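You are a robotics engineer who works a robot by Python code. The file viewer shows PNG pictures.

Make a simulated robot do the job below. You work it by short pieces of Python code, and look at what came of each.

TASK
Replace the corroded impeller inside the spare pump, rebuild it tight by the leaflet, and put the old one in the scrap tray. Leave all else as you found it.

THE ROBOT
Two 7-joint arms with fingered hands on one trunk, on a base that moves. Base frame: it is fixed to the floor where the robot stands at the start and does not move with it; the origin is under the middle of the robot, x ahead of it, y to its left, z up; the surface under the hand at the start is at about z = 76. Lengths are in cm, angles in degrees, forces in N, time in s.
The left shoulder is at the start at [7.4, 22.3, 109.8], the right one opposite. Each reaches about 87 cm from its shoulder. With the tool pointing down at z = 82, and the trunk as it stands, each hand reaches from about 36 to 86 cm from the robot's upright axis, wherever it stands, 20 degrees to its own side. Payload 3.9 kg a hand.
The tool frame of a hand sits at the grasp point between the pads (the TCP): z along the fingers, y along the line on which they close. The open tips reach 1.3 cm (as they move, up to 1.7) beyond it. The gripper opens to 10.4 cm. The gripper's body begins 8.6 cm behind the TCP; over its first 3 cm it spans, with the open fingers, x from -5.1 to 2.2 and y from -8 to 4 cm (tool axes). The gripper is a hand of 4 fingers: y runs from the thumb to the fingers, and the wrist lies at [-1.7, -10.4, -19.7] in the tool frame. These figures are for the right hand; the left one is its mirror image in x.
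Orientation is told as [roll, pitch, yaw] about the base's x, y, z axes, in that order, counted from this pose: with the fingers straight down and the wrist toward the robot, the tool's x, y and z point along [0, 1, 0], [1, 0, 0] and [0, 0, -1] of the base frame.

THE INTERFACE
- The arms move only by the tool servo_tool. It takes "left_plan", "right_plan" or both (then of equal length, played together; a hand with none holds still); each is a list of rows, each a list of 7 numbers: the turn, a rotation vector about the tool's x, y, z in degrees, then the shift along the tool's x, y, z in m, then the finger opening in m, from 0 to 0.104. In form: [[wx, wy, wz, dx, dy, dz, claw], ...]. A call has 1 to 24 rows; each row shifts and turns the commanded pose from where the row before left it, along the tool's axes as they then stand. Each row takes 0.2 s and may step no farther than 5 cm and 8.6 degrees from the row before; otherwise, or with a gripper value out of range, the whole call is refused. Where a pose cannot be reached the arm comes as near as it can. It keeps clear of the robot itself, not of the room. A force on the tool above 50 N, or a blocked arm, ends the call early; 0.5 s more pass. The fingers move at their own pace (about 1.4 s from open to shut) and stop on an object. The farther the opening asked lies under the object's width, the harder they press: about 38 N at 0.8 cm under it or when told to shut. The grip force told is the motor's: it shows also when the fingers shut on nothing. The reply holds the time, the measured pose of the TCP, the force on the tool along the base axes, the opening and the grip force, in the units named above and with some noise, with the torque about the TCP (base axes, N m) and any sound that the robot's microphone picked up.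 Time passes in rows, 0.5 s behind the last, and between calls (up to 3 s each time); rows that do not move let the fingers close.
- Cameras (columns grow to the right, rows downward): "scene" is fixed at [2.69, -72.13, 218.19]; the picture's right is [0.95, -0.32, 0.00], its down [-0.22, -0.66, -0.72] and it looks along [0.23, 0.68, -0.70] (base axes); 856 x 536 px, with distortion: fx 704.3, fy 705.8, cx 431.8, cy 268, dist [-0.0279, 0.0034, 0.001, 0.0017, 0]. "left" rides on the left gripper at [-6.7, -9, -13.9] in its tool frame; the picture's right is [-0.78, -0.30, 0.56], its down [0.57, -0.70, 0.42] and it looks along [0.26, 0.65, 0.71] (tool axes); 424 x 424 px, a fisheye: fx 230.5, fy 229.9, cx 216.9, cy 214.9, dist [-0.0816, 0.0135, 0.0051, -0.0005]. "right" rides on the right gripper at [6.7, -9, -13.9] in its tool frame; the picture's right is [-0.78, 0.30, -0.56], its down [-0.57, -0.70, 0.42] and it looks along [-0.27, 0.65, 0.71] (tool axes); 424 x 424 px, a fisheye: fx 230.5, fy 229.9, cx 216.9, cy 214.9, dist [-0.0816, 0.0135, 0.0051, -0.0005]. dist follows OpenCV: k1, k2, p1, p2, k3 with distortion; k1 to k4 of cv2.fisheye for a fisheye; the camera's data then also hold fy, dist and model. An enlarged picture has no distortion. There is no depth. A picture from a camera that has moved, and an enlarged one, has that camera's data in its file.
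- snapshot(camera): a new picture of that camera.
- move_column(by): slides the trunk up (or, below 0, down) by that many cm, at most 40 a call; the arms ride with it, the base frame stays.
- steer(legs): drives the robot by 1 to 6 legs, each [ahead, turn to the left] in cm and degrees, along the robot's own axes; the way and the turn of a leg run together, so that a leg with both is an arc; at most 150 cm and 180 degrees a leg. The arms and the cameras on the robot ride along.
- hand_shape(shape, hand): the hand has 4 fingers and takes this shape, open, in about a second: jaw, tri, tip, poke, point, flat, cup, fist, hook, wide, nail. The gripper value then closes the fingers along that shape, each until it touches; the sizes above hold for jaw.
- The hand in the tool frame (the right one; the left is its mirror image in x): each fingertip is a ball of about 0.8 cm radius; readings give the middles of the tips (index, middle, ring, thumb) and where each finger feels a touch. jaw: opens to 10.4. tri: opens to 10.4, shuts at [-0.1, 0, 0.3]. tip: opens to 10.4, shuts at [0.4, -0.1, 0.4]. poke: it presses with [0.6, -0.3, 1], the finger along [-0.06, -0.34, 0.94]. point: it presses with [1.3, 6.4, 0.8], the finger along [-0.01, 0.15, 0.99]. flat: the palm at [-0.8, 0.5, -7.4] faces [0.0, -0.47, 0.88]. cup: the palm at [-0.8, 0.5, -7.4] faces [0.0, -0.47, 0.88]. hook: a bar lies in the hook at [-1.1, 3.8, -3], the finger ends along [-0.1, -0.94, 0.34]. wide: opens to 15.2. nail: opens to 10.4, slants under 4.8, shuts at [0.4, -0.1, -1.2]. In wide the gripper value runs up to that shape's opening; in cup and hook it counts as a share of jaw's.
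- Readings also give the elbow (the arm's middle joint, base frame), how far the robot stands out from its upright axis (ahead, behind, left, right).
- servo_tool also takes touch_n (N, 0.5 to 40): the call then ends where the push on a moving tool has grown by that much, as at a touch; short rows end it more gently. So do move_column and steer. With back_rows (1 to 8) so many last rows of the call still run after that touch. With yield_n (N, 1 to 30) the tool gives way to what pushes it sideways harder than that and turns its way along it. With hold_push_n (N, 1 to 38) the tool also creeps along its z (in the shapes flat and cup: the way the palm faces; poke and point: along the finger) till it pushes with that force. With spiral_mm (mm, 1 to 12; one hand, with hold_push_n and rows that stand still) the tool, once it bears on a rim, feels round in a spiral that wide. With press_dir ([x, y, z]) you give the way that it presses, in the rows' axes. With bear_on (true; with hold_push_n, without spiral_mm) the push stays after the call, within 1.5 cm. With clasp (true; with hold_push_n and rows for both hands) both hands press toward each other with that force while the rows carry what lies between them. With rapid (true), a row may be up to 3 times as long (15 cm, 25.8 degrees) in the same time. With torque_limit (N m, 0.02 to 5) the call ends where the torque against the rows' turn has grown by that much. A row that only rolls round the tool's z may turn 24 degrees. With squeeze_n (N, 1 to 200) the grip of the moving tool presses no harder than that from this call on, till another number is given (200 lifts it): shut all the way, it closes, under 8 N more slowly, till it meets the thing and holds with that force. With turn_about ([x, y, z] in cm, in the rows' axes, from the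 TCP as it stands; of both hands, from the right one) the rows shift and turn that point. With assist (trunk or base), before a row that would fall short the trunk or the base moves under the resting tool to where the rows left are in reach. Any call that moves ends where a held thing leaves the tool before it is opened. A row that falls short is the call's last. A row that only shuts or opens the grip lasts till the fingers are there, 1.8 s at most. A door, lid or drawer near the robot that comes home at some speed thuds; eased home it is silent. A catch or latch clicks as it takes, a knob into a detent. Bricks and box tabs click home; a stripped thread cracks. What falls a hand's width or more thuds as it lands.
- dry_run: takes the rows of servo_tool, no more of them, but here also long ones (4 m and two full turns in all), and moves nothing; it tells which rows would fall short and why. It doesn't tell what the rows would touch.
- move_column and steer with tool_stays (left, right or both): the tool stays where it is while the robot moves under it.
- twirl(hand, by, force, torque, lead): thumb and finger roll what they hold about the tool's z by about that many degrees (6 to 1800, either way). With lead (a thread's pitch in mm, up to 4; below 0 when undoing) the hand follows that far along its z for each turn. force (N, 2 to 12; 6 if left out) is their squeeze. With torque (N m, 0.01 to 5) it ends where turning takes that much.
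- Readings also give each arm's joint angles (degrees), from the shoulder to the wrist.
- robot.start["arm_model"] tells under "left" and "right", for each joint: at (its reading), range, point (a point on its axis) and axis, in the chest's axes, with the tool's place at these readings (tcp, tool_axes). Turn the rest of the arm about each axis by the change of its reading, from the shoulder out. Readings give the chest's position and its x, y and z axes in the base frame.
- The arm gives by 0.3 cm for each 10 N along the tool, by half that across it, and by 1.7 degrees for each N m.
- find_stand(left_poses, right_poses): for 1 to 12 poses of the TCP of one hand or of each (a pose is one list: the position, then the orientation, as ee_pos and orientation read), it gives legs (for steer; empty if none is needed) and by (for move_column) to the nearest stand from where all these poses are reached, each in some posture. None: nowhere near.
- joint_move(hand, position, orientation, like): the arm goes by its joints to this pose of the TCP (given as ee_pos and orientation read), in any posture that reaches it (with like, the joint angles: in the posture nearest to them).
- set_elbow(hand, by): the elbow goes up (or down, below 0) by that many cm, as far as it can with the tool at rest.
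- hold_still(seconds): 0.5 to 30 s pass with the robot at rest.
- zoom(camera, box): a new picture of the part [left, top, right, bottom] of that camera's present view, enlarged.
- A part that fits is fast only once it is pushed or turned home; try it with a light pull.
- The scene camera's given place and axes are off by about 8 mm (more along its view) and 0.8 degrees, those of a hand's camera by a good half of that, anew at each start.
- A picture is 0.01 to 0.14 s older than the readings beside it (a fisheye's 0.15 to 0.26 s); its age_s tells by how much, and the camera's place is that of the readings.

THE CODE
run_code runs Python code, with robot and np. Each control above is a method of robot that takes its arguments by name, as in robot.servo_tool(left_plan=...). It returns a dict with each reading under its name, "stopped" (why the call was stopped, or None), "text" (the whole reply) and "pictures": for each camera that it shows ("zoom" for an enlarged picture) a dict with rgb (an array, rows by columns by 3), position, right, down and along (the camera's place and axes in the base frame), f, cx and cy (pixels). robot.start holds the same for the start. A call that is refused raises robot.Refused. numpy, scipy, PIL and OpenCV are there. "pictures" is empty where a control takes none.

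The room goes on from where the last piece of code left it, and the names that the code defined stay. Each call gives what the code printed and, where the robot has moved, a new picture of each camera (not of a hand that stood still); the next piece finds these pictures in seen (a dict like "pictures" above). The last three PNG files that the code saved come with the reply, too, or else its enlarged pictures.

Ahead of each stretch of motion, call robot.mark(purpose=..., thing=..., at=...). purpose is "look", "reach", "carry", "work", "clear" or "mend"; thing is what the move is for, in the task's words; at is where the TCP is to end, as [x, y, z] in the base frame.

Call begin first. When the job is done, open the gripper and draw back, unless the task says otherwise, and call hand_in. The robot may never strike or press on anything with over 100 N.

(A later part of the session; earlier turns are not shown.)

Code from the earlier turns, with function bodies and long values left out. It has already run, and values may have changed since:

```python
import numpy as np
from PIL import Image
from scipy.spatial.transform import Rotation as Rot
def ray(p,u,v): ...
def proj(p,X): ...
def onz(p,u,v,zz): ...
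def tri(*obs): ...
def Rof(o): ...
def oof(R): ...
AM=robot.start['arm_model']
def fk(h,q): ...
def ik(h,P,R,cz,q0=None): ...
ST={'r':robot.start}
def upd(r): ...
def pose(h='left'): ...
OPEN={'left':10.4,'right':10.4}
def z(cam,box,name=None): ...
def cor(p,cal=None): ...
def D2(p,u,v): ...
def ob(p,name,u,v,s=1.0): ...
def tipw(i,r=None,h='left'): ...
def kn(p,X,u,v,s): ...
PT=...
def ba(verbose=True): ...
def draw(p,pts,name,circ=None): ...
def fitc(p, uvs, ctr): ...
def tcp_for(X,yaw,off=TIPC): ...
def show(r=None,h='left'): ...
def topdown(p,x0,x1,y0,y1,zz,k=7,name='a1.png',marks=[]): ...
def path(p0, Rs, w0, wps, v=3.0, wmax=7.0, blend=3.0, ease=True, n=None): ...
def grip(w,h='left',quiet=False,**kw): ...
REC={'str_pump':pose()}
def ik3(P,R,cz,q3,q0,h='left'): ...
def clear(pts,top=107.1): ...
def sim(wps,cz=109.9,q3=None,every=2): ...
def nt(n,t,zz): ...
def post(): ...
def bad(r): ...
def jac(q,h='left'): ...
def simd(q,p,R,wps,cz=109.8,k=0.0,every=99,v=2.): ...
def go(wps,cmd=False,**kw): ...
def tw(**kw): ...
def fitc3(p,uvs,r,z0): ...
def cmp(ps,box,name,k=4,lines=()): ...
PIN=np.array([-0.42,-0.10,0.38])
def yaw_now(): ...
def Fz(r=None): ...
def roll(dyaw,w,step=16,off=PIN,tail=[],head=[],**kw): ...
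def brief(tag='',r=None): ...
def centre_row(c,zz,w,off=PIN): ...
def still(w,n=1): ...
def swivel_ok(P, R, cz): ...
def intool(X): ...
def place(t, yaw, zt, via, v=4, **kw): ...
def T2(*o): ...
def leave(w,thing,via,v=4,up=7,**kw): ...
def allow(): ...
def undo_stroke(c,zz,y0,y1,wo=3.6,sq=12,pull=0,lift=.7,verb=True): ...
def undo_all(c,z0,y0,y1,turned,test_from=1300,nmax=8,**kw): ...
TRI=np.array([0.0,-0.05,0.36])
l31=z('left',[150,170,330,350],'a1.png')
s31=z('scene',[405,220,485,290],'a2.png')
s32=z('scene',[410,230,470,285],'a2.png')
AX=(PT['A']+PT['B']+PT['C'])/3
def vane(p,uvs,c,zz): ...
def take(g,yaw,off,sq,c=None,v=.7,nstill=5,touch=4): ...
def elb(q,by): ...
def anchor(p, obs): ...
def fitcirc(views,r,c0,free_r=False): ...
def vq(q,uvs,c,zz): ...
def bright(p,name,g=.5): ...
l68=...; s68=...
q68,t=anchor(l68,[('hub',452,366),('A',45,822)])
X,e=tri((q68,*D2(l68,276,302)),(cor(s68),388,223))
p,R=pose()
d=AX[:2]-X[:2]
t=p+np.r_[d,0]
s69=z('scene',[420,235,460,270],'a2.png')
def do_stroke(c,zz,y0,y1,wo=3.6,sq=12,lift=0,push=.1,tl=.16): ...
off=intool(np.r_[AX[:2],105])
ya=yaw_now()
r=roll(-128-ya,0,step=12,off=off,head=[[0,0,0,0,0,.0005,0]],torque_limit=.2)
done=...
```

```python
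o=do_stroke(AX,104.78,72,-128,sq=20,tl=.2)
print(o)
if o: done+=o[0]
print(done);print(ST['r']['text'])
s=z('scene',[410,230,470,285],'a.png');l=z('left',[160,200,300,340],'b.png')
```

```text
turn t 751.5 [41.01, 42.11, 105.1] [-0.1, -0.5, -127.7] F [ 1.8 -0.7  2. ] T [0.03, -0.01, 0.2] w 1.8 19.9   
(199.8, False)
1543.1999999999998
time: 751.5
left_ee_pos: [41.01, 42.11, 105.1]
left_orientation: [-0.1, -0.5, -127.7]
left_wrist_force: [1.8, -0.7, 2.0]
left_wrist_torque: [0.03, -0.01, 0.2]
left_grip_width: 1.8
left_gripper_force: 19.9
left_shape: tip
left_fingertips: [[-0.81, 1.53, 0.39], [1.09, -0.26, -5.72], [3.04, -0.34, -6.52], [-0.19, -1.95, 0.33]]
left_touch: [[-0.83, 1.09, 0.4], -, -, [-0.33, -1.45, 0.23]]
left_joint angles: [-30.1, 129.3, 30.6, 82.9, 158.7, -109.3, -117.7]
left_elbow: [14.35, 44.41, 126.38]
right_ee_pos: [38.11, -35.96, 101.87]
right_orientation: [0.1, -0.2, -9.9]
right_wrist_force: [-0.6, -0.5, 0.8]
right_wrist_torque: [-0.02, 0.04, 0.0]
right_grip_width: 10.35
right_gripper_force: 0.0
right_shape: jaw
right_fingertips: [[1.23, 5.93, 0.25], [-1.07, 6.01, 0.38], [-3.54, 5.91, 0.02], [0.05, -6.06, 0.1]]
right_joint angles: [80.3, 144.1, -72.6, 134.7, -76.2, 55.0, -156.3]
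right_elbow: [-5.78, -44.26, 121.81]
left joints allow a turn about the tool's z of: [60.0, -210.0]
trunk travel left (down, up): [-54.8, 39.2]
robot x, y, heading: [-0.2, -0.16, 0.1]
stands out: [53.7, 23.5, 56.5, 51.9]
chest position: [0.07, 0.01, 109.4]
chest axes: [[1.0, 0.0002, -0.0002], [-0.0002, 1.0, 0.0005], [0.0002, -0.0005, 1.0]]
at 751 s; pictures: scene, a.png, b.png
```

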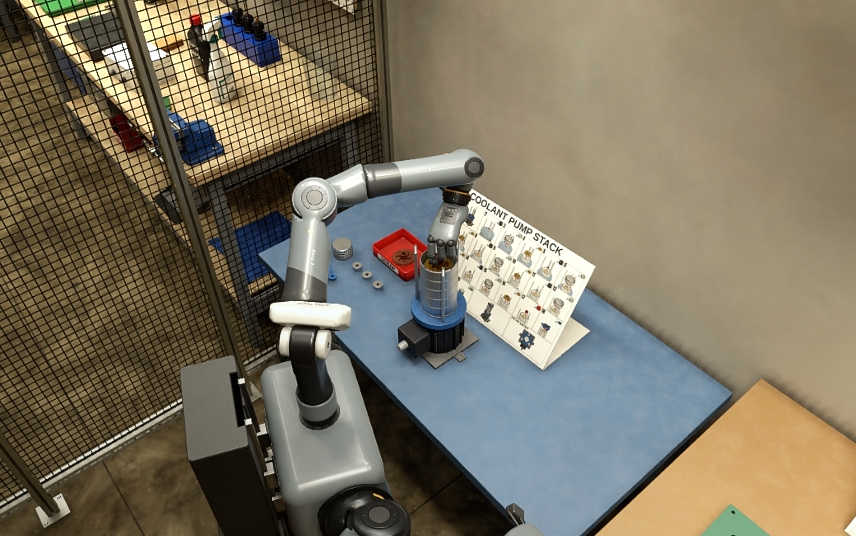

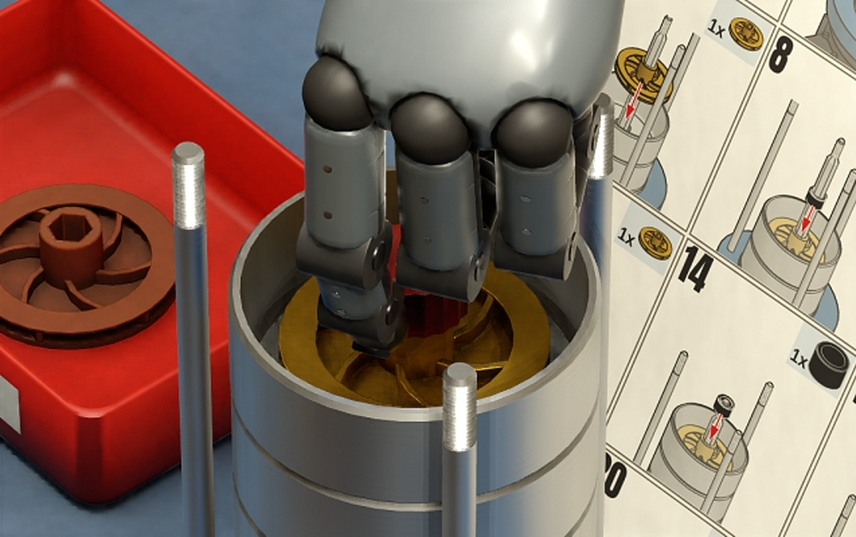

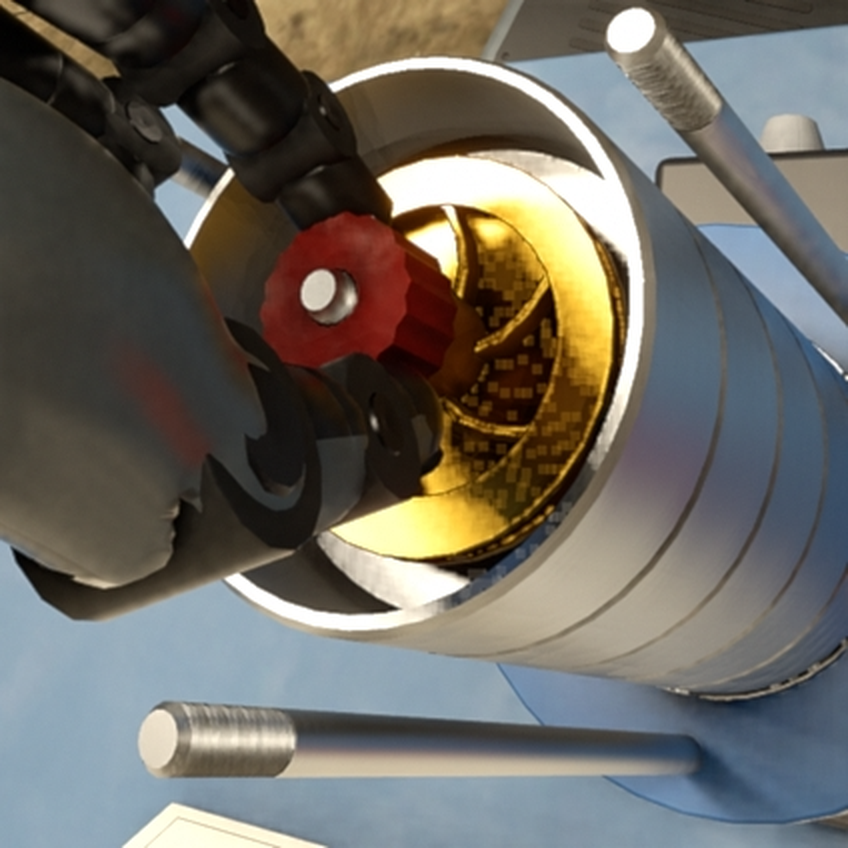

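```python
ya=yaw_now()
r=roll(-36,0,step=3,head=still(0,1),torque_limit=.16,squeeze_n=32);brief('tighten');print(ya-yaw_now(),r['left_fingertips'],r['left_touch'],allow())
l2=z('left',[160,200,300,340],'b.png')
```

```text
tighten t 755.4 [40.74, 42.09, 105.01] [0.1, -0.5, -154.5] F [1.9 3.1 0.3] T [-0.04, 0.02, 0.37] w 1.55 32.1  stopped in row 12 (left hand): the torque grew by the amount asked; the commanded pose is now the measured one 
26.799999999999997 [[-0.81, 1.53, 0.39], [1.09, -0.26, -5.72], [3.04, -0.34, -6.52], [0.03, -1.91, 0.25]] [[-0.79, 0.97, 0.45], None, None, [0.04, -1.47, 0.22]] [' [30.0, -120.0]']
at 755 s; pictures: scene, left, b.png
```

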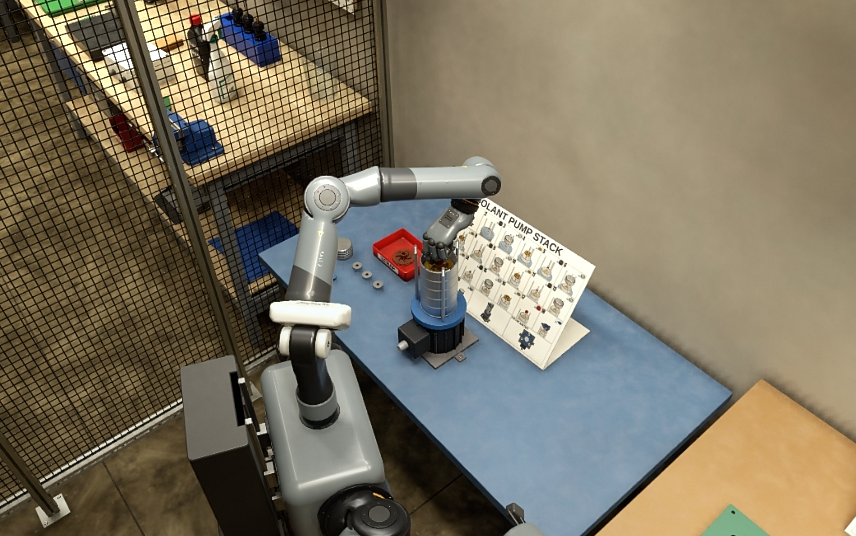

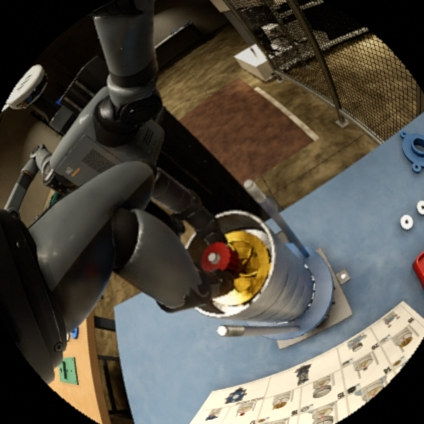

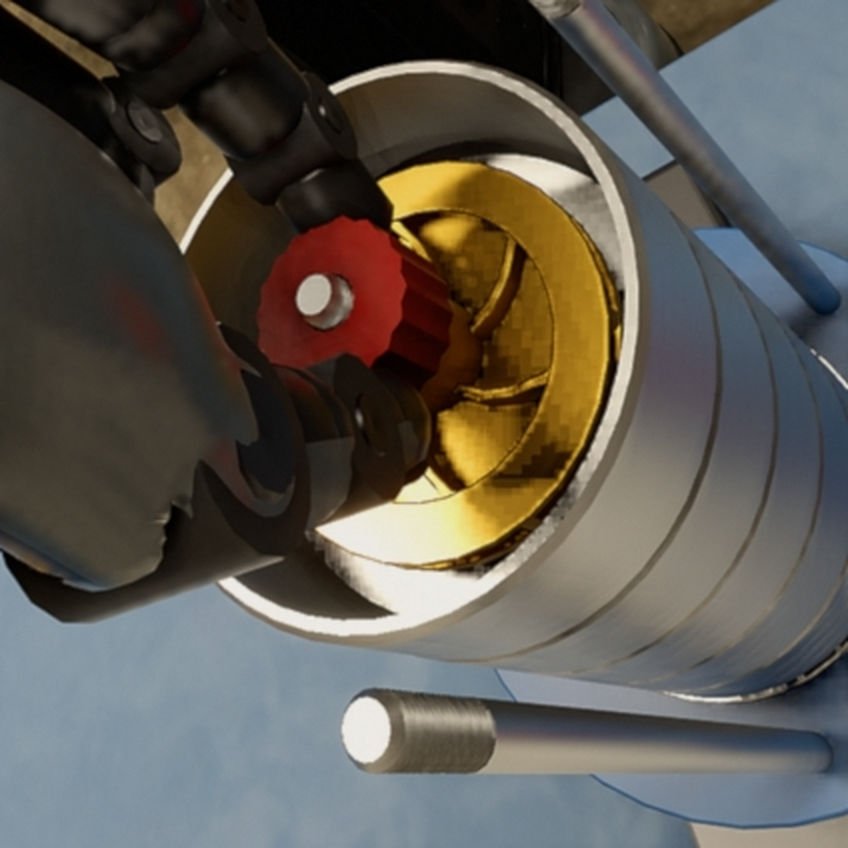

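```python
p,R=pose()
cov=REC['cov_tab'][0]
wps=[(p+[0,0,7],-148,None),(np.array([37,51,113.]),-75,None),(np.array([30,63,102.]),-5,None),(np.r_[cov[:2],87.],45,None)]
simd(ST['r']['left_joint angles'],p,R,wps,cz=109.4,every=6)
print(len(path(p,R,3.6,wps,4,8.3,5,True)))
```

```text
[ 40.  44. 112.] [ -22.  135.   24.   74.  163. -120. -122.] m -5 6 el [ 14.  42. 129.] minclear 19.7 minmargin -7
[ 38.  49. 113.] [  16.  127.  -12.   78.  163. -107.  -91.] m 1 5 el [  8.  46. 127.] minclear 19.7 minmargin -7
[ 34.  56. 109.] [ 24. 145. -46.  86. 177. -81. -83.] m -13 5 el [  3.  41. 131.] minclear 19.7 minmargin -13
[ 30.  63. 102.] [ 20. 154. -64.  96. 187. -53. -71.] m -23 5 el [  2.  38. 134.] minclear 19.7 minmargin -23
[23. 69. 95.] [ 18. 150. -78.  97. 193. -39. -68.] m -29 5 el [  3.  39. 132.] minclear 19.7 minmargin -29
[16. 76. 88.] [ 18. 140. -90.  90. 200. -26. -63.] m -36 5 el [  3.  43. 129.] minclear 19.7 minmargin -36
[15. 77. 87.] [ 19. 138. -92.  88. 201. -24. -62.] m -37 5 el [  4.  44. 128.] minclear 19.7 minmargin -37
28
at 755 s; pictures: none, as the robot has not moved
```

```python
post();print(AM['left']['range'])
wps=[(p+[0,0,7],-135,None),(np.array([37,51,113.]),-75,None),(np.array([30,63,102.]),-5,None),(np.r_[cov[:2],87.],45,None)]
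rows=path(p,R,3.6,wps,4.5,10,5,True);print(len(rows))
print(robot.dry_run(left_plan=rows[:24])['text'])
```

```text
q [-31.7, 137.2, 29.2, 84.5, 154.4, -115.0, -143.0] el [16.41, 41.9, 128.45] chest 109.42
[[-66.0, 170.0], [-23.0, 147.0], [-147.0, 147.0], [2.0, 144.0], [-164.0, 164.0], [-115.0, 115.0], [-172.0, 172.0]]
23
left hand would fall short: row 3, 4, 5, 16, 17, 18, 19, 20, 21, 22, 23 (row 3: joint 5, 6 at its end (1 is at the shoulder); short by 2.8 cm and 10.0 degrees; another posture of the arm reaches the last pose; with assist the robot looks for a place from which the rows are in reach)
left fingertips at the last pose, as now bent (base frame): [[16.7, 77.5, 86.6], [14.1, 77.7, 92.7], [12.6, 78.9, 93.5], [13.7, 75.7, 86.8]]
at 755 s; pictures: scene
```

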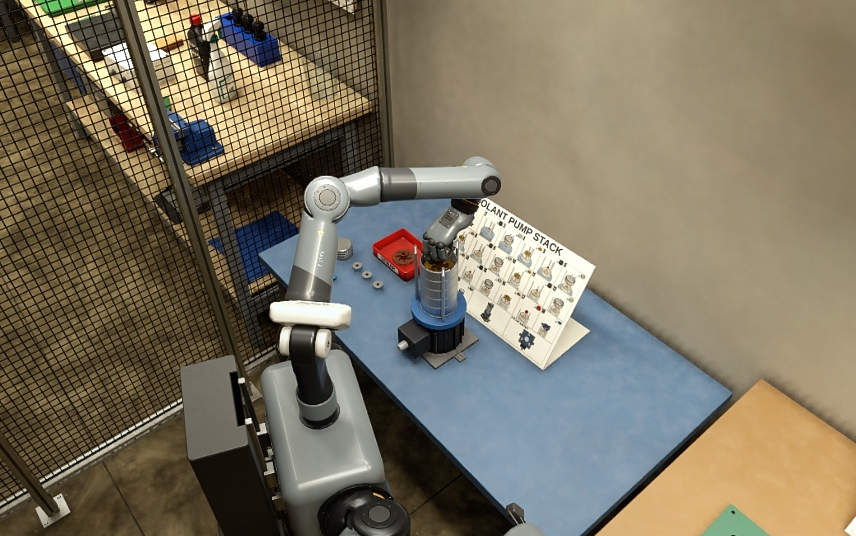

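```python
for name,wps in {
 'a':[(tcp_for(np.r_[AX,106.5],-95,PIN),-95,None),(tcp_for(np.r_[AX,111.5],-30,PIN),-30,None),(np.array([35,55,110.]),10,None),(np.array([28,65,97.]),35,None),(np.r_[cov[:2],87.],45,None)],
 'b':[(tcp_for(np.r_[AX,106],-70,PIN),-70,None),(tcp_for(np.r_[AX,111.5],0,PIN),0,None),(np.array([35,55,110.]),25,None),(np.array([28,65,97.]),40,None),(np.r_[cov[:2],87.],45,None)]}.items():
    rows=path(p,R,3.6,wps,5.5,11,5,False);print(name,len(rows))
    print(robot.dry_run(left_plan=rows[:24])['text'])
```

```text
Traceback (most recent call last):
  File "code108", line 2, in <module>
    'a':[(tcp_for(np.r_[AX,106.5],-95,PIN),-95,None),(tcp_for(np.r_[AX,111.5],-30,PIN),-30,None),(np.array([35,55,110.]),10,None),(np.array([28,65,97.]),35,None),(np.r_[cov[:2],87.],45,None)],
          ~~~~~~~^^^^^^^^^^^^^^^^^^^^^^^^^
  File "code12", line 3, in tcp_for
    def tcp_for(X,yaw,off=TIPC): return np.array(X,float)-Rof([0,0,yaw])@off
                                        ~~~~~~~~~~~~~~~~~^~~~~~~~~~~~~~~~~~~
ValueError: operands could not be broadcast together with shapes (4,) (3,)
at 755 s; pictures: none, as the robot has not moved
```

```python
print(AX)
def ax(zz): return np.r_[AX[:2],zz]
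RT={
 'a':[(tcp_for(ax(106.5),-95,PIN),-95,None),(tcp_for(ax(111.5),-30,PIN),-30,None),(np.array([35,55,110.]),10,None),(np.array([28,65,97.]),35,None),(np.r_[cov[:2],87.],45,None)],
 'b':[(tcp_for(ax(106),-70,PIN),-70,None),(tcp_for(ax(111.5),0,PIN),0,None),(np.array([35,55,110.]),25,None),(np.array([28,65,97.]),40,None),(np.r_[cov[:2],87.],45,None)]}
for name,wps in RT.items():
    rows=path(p,R,3.6,wps,6,13,5,False);print(name,len(rows))
    print(robot.dry_run(left_plan=rows[:24])['text'])
```

```text
[ 40.8   42.55 107.04]
a 20
every row is in reach
left fingertips at the last pose, as now bent (base frame): [[16.7, 77.5, 86.6], [14.1, 77.7, 92.7], [12.6, 78.9, 93.5], [13.7, 75.7, 86.8]]
b 21
every row is in reach
left fingertips at the last pose, as now bent (base frame): [[16.6, 77.5, 86.7], [14.1, 77.7, 92.8], [12.6, 78.9, 93.6], [13.7, 75.7, 86.9]]
at 755 s; pictures: scene
```

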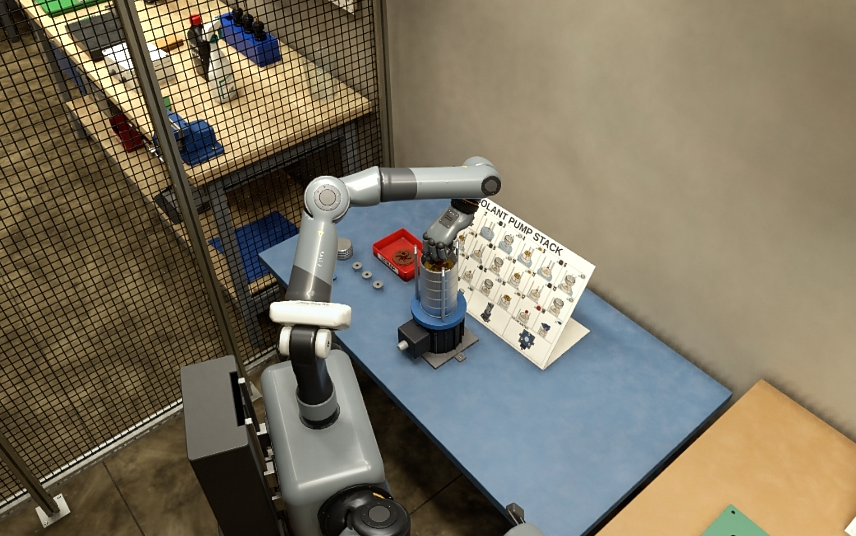

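```python
rows=path(p,R,3.6,RT['a'],4,8.2,4,True);pp,RR=p.copy(),R.copy();ok=True
for w in rows:
    pp=pp+RR@np.array(w[3:6])*100;RR=RR@Rot.from_rotvec(np.radians(w[:3])).as_matrix()
    d=np.linalg.norm((pp+RR@PIN)[:2]-AX[:2])
    if pp[2]<109.5 and .5<d<14: ok=False;print('low',pp.round(1),d)
print(len(rows),ok)
if ok:
    robot.mark(purpose='clear',thing='red shaft nut',at=[40.8,42.5,112])
    upd(robot.servo_tool(left_plan=still(3.6,2)));OPEN['left']=3.6
    robot.mark(purpose='reach',thing='blue cover',at=[float(x) for x in cov])
    r=go(RT['a'],v=4,wmax=8.2,blend=4,quiet=True);brief('over cover');post()
    if not bad(r):
        upd(robot.hand_shape(shape='tri',hand='left'));OPEN['left']=10.4;brief('tri')
    s=z('scene',[410,230,470,285]);cmp([s32,s],[280,150,560,430],'a.png',k=2,lines=[222,333])
    l=z('left',[110,150,350,390],'b.png')
```

```text
32 True
over cover t 764.3 [14.48, 76.7, 86.82] [0.0, 0.2, 45.3] F [-0.3  0.1  0.6] T [0.01, -0.01, 0.0] w 3.48 0.0   
   q [-41.7, 40.5, 66.6, 101.9, 59.8, -74.4, -0.3] el [-10.2, 41.11, 95.51] chest 109.94
tri t 765.2 [14.5, 76.67, 86.84] [0.1, 0.2, 45.3] F [-0.8 -0.4  0.2] T [-0.03, -0.02, 0.01] w 9.38 0.0
at 767 s; pictures: scene, left, a.png, b.png
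```

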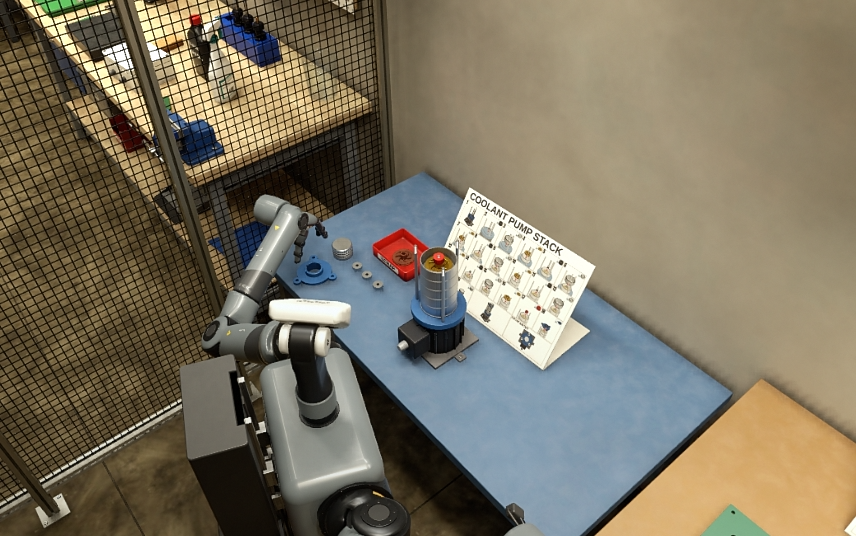

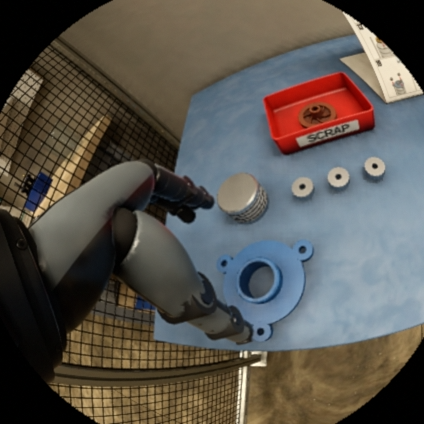

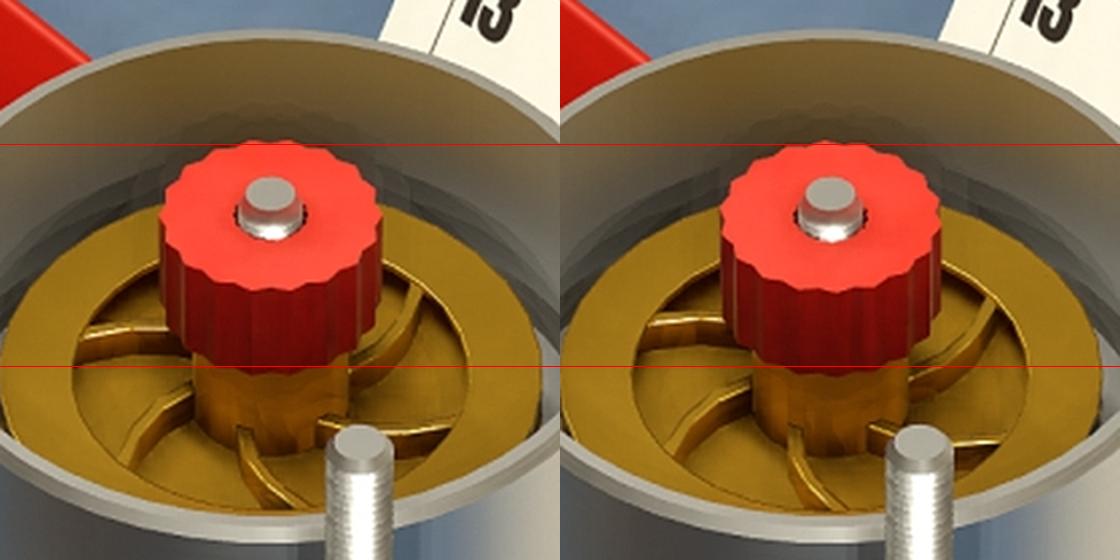

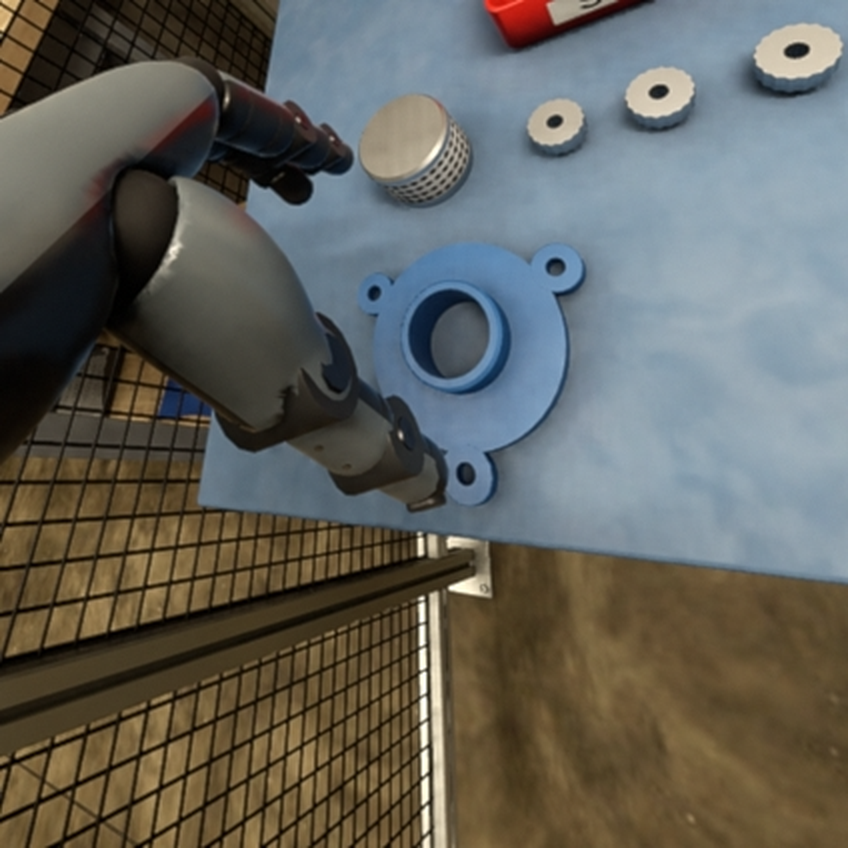

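```python
lT=l
sT=z('scene',[285,228,395,298],'a.png')
lT2=z('left',[205,225,325,345],'b.png')
print(sT['rgb'].shape)
```

```text
(537, 856, 3)
at 770 s; pictures: a.png, b.png
```

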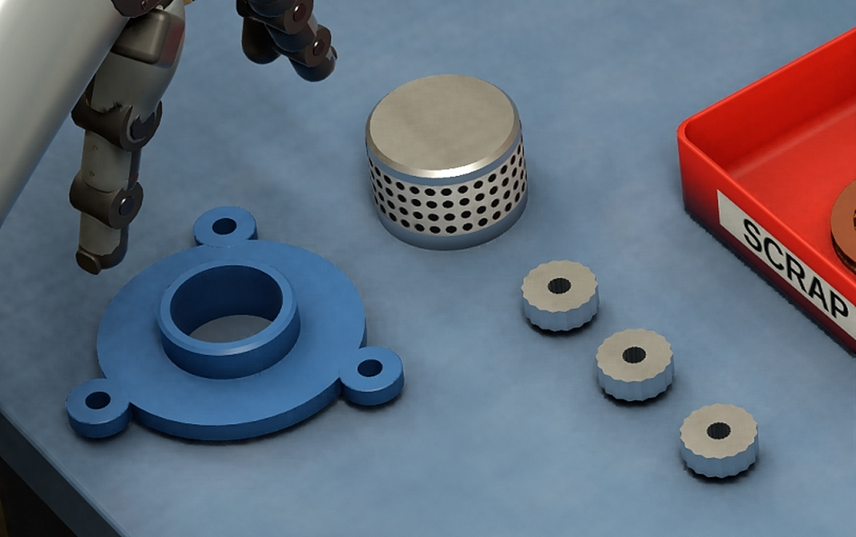

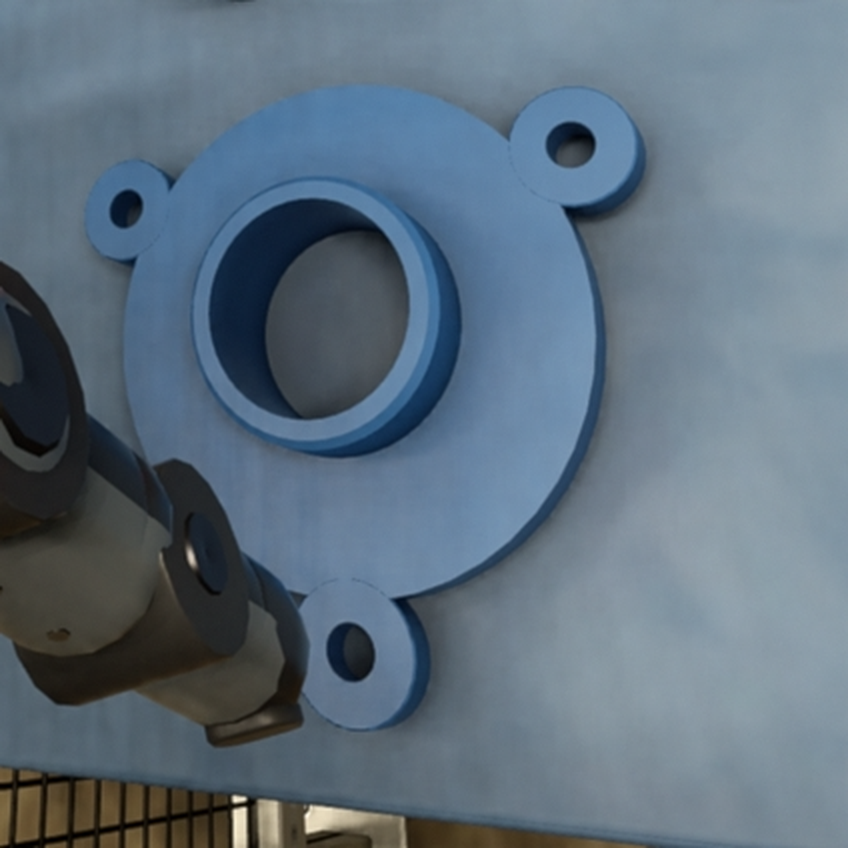

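```python
H=[T2((sT,224,226),(lT2,126,209)),T2((sT,370,368),(lT2,571,144)),T2((sT,98,400),(lT2,351,652))]
for h in H: print(h)
print(T2((sT,226,304),(lT2,309,309)))
for n,a,b in [('C',(559.5,285.5),(555,121.5)),('A',(634,355),(659,92)),('B',(719,430.5),(796,50)),('str',(443,122),(404,138))]:
    print(n,T2((sT,*a),(lT,*b)),onz(cor(sT),*a,77.65 if n!='str' else 80.1))
```

```text
(array([15.45, 82.58, 77.14]), [0.09, 0.09])
(array([19.09, 73.09, 77.27]), [0.11, 0.11])
(array([ 9.11, 74.74, 77.08]), [0.07, 0.07])
(array([14.51, 76.65, 78.68]), [0.07, 0.07])
C (array([26.77, 74.78, 77.7 ]), [0.11, 0.11]) [26.7  74.72 77.65]
A (array([28.52, 70.27, 77.68]), [0.11, 0.11]) [28.44 70.18 77.65]
B (array([30.53, 65.45, 77.68]), [0.14, 0.14]) [30.42 65.35 77.65]
str (array([24.12, 82.08, 80.31]), [0.08, 0.08]) [24.2  82.42 80.1 ]
at 770 s; pictures: none, as the robot has not moved
```

```python
g=np.array([14.62,76.78,78.5])
r=go([(g+[0,0,2.2],45,7)],v=2,quiet=True);brief('above');print(r['left_fingertips'])
if not bad(r):
    ok=take(g,45,TRI,20);print(ok)
l=z('left',[110,150,350,390],'b.png')
```

```text
above t 773.2 [14.72, 76.79, 80.85] [0.0, -0.2, 44.8] F [-0.3 -0.4 -0.2] T [-0.04, 0.01, -0.01] w 6.81 0.0   
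[[-1.15, 4.33, 0.38], [1.19, 4.27, 0.42], [2.99, -0.71, -5.41], [0.03, -4.33, 0.38]]
down t 774.6 [14.64, 76.79, 78.56] [0.0, -0.3, 44.8] F [ 0.2  0.2 -0.1] T [0.06, -0.04, 0.03] w 6.84 0.1   
    [[-1.15, 4.33, 0.38], [1.19, 4.27, 0.42], [2.99, -0.71, -5.41], [0.03, -4.33, 0.38]] [None, [1.0, 4.16, 1.36], None, None]
grip t 776.3 [14.73, 76.8, 78.46] [-0.1, 0.0, 44.9] F [0.6  0.56 2.25] T [0.0, -0.03, 0.03] w 4.57 20.2   
    [[-1.0, 3.02, 0.33], [1.1, 2.94, 0.44], [3.06, -0.64, -5.47], [-0.03, -3.19, 0.28]] [[-1.07, 2.67, 0.85], [0.88, 2.32, 0.5], None, [-0.24, -2.89, 0.51]]
True
at 776 s; pictures: scene, left, b.png
```

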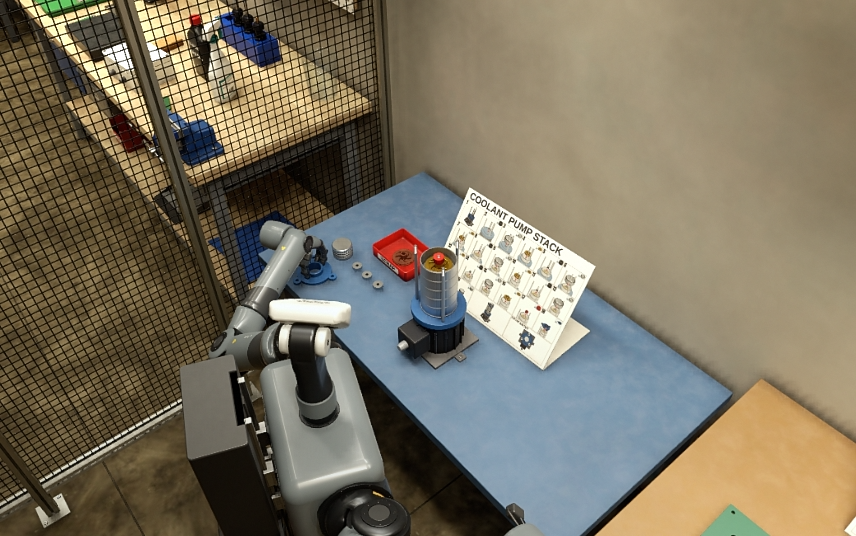

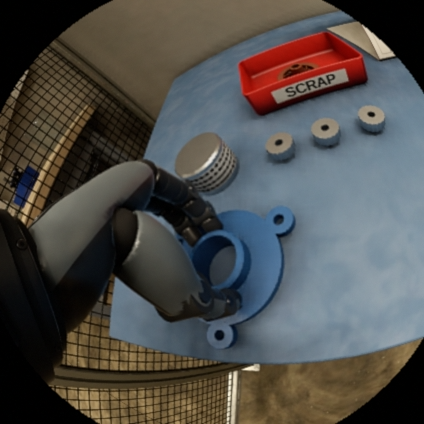

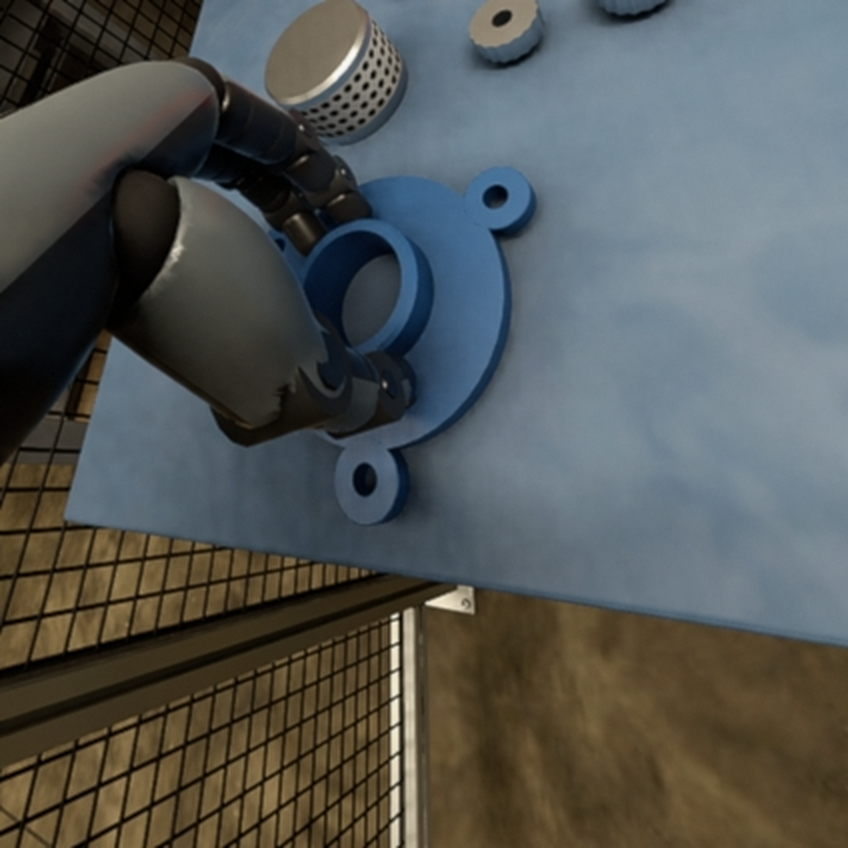

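```python
p,R=pose();cp=REC['cov_pump'][0]
robot.mark(purpose='carry',thing='blue cover',at=[float(x) for x in cp])
r=go([(p+[0,0,8],45,None),(np.array([24,67,101.]),28,None),(np.array([32,56,113.]),8,None),(np.r_[cp[:2],113.],-14,None),(np.r_[cp[:2],110.1],-14,None)],v=3.6,blend=4,still=1,quiet=True);brief('hover');post();print(r['left_fingertips'])
l=z('left',[150,170,330,350]);s=z('scene',[405,220,485,290])
cmp([l31,l],[0,0,424,424],'a.png',k=2);cmp([s31,s],[150,0,750,537],'b.png',k=1)
Image.fromarray(s['rgb']).save('c.png')
print(l31.get('pose'))
```

```text
hover t 781.1 [41.01, 42.72, 110.33] [-0.4, 0.0, -13.8] F [ 0.1 -1.3 -4. ] T [0.02, 0.02, 0.02] w 4.03 19.8   
   q [-32.0, 83.1, 66.8, 123.8, 102.3, -85.2, 10.2] el [1.86, 50.94, 110.59] chest 110.24
[[-0.9, 2.9, 0.34], [1.09, 2.72, 0.43], [2.97, -0.55, -6.5], [-0.17, -3.03, 0.23]]
(array([ 40.81,  42.54, 110.1 ]), array([[ 0.24,  0.97, -0.  ],
       [ 0.97, -0.24, -0.  ],
       [-0.  ,  0.  , -1.  ]]))
at 781 s; pictures: scene, left, a.png, b.png, c.png
```

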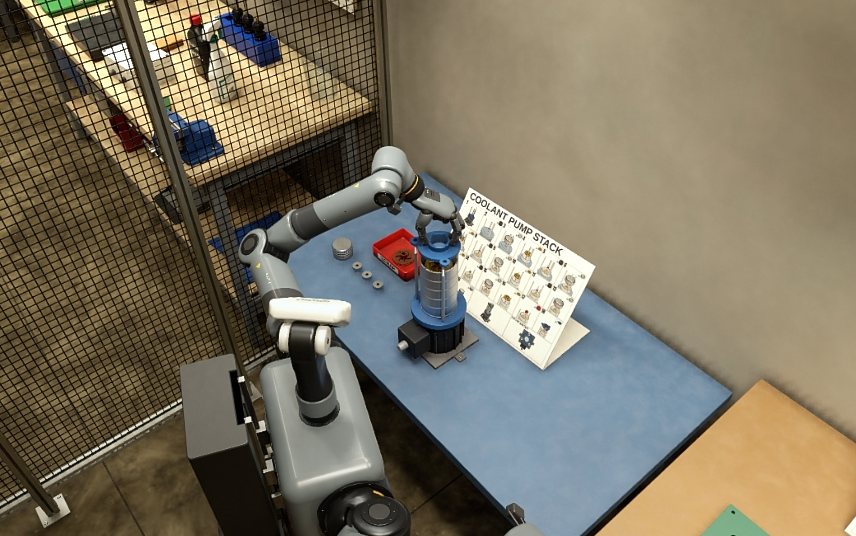

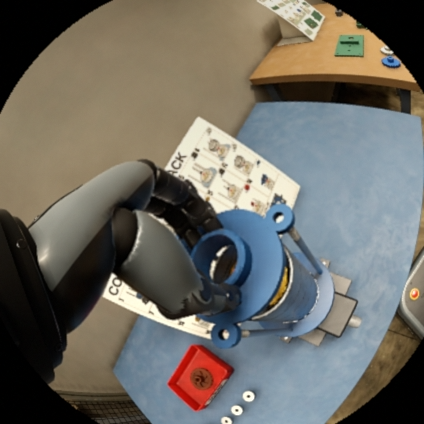

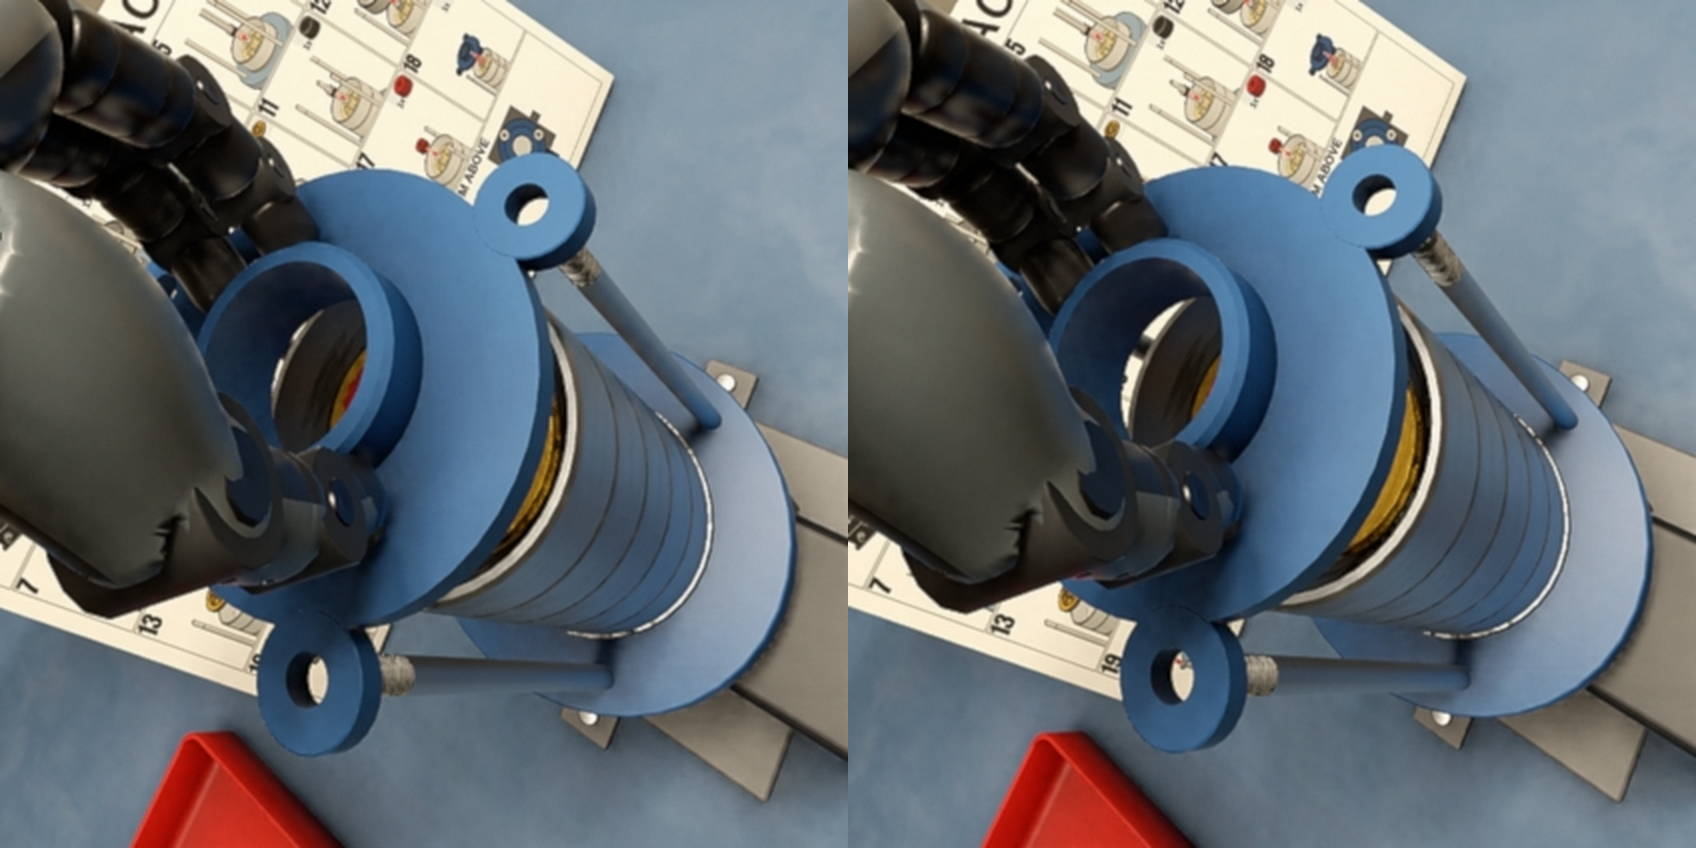

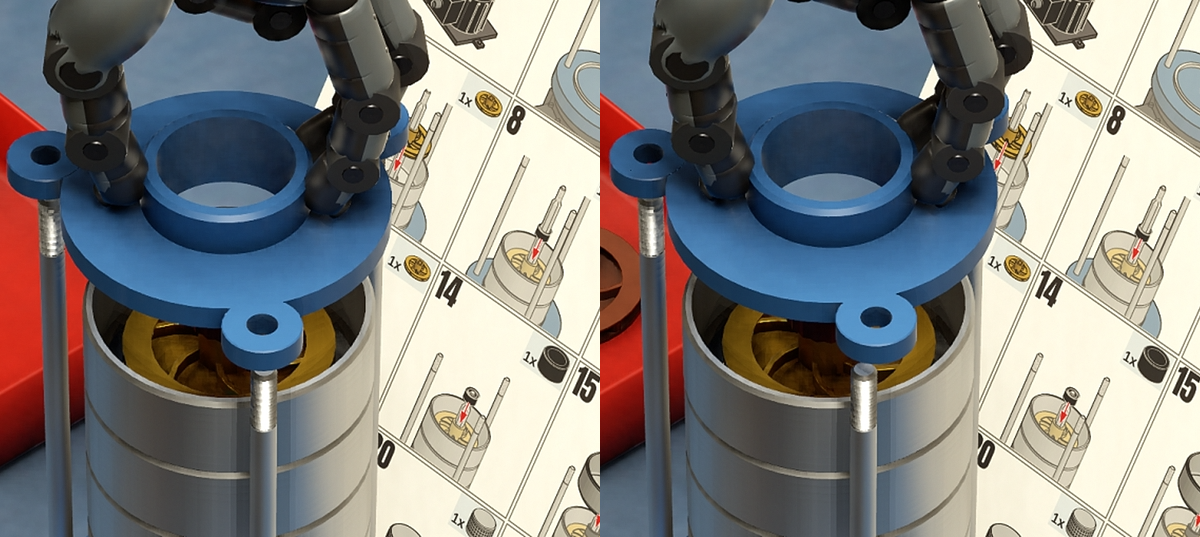

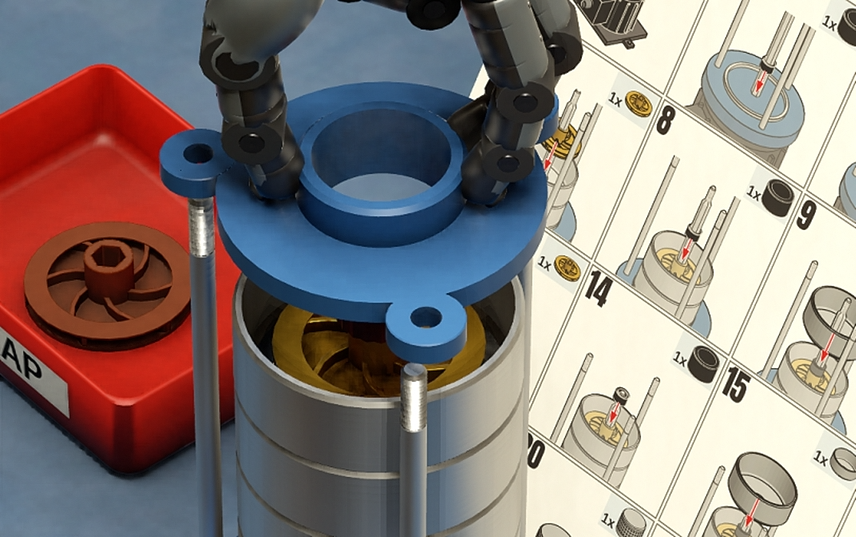

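```python
ra=T2((s31,195.5,155),(l31,307,678));rc=T2((s31,412.5,323.5),(l31,527,204))
na=T2((s,198,153),(l,323,676));nc=T2((s,425.5,317),(l,526,195))
print(ra,rc,na,nc,sep='\n');print(PT)
def fit2(P,Q):
    P=np.array(P)[:,:2];Q=np.array(Q)[:,:2];a=P-P.mean(0);b=Q-Q.mean(0)
    th=np.arctan2((a[:,0]*b[:,1]-a[:,1]*b[:,0]).sum(),(a*b).sum());M=np.array([[np.cos(th),-np.sin(th)],[np.sin(th),np.cos(th)]])
    return np.degrees(th),M,Q.mean(0)-M@P.mean(0)
p,R=pose()
for Q in ([ra[0],rc[0]],[PT['A'],PT['C']]):
    th,M,t=fit2([na[0],nc[0]],Q);print(th,M@p[:2]+t,yaw_now()+th)
print(p)
```

```text
(array([ 36.12,  46.11, 108.86]), [0.0, 0.0])
(array([ 39.9 ,  36.75, 109.04]), [0.02, 0.02])
(array([ 36.17,  46.2 , 108.8 ]), [0.07, 0.07])
(array([ 40.32,  36.88, 109.03]), [0.06, 0.06])
{'A': array([ 36.22,  46.16, 107.04]), 'B': array([ 46.21,  44.71, 107.04]), 'C': array([ 39.96,  36.78, 107.05]), 'bolt': array([43.96, 34.24, 76.99]), 'imp': array([62.91, -4.19, 78.22]), 'S': array([ 40.81,  42.59, 105.7 ]), 'hub': array([ 40.8 ,  42.55, 104.1 ])}
-2.0024395239049855 [40.82 42.51] -15.802439523904987
-2.2485947444553562 [40.9  42.54] -16.048594744455357
[ 41.01  42.72 110.33]
at 781 s; pictures: none, as the robot has not moved
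```

```python
r=go([(np.array([40.86,42.52,109.8]),-15.9,None),(np.array([40.86,42.52,106.1]),-15.9,None)],v=.3,wmax=1.2,blend=.2,ease=False,touch_n=5,quiet=True);brief('down');print(r['left_fingertips'])
l=z('left',[150,170,330,350],'a.png');s=z('scene',[405,220,485,290],'b.png')
```

```text
t 784.6 pos [40.79, 42.58, 106.48] ori [0.1, 0.0, -16.0] F [-0.2, -0.3, -3.0] T [-0.03, -0.03, 0.01] w 3.99 gf 19.4 stop stopped in row 15 (left hand): the force on the tool changed by as much as was asked; the commanded pose now lies on the row's line, as far along as the tool got
   > left_touch: [[-0.89, 2.41, 0.42], [0.97, 2.29, 0.34], -, [-0.1, -2.62, 0.27]]
   > stopped in row 15 (left hand): the force on the tool changed by as much as was asked; the commanded pose now lies on the row's line, as far along as the tool got
down t 784.6 [40.79, 42.58, 106.48] [0.1, 0.0, -16.0] F [-0.2 -0.3 -3. ] T [-0.03, -0.03, 0.01] w 3.99 19.4  stopped in row 15 (left hand): the force on the tool changed by as much as was asked; the commanded pose now lies on the row's line, as far along as the tool got 
[[-0.9, 2.9, 0.34], [1.09, 2.72, 0.43], [2.97, -0.55, -6.5], [0.09, -3.12, 0.23]]
at 785 s; pictures: scene, left, a.png, b.png
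```

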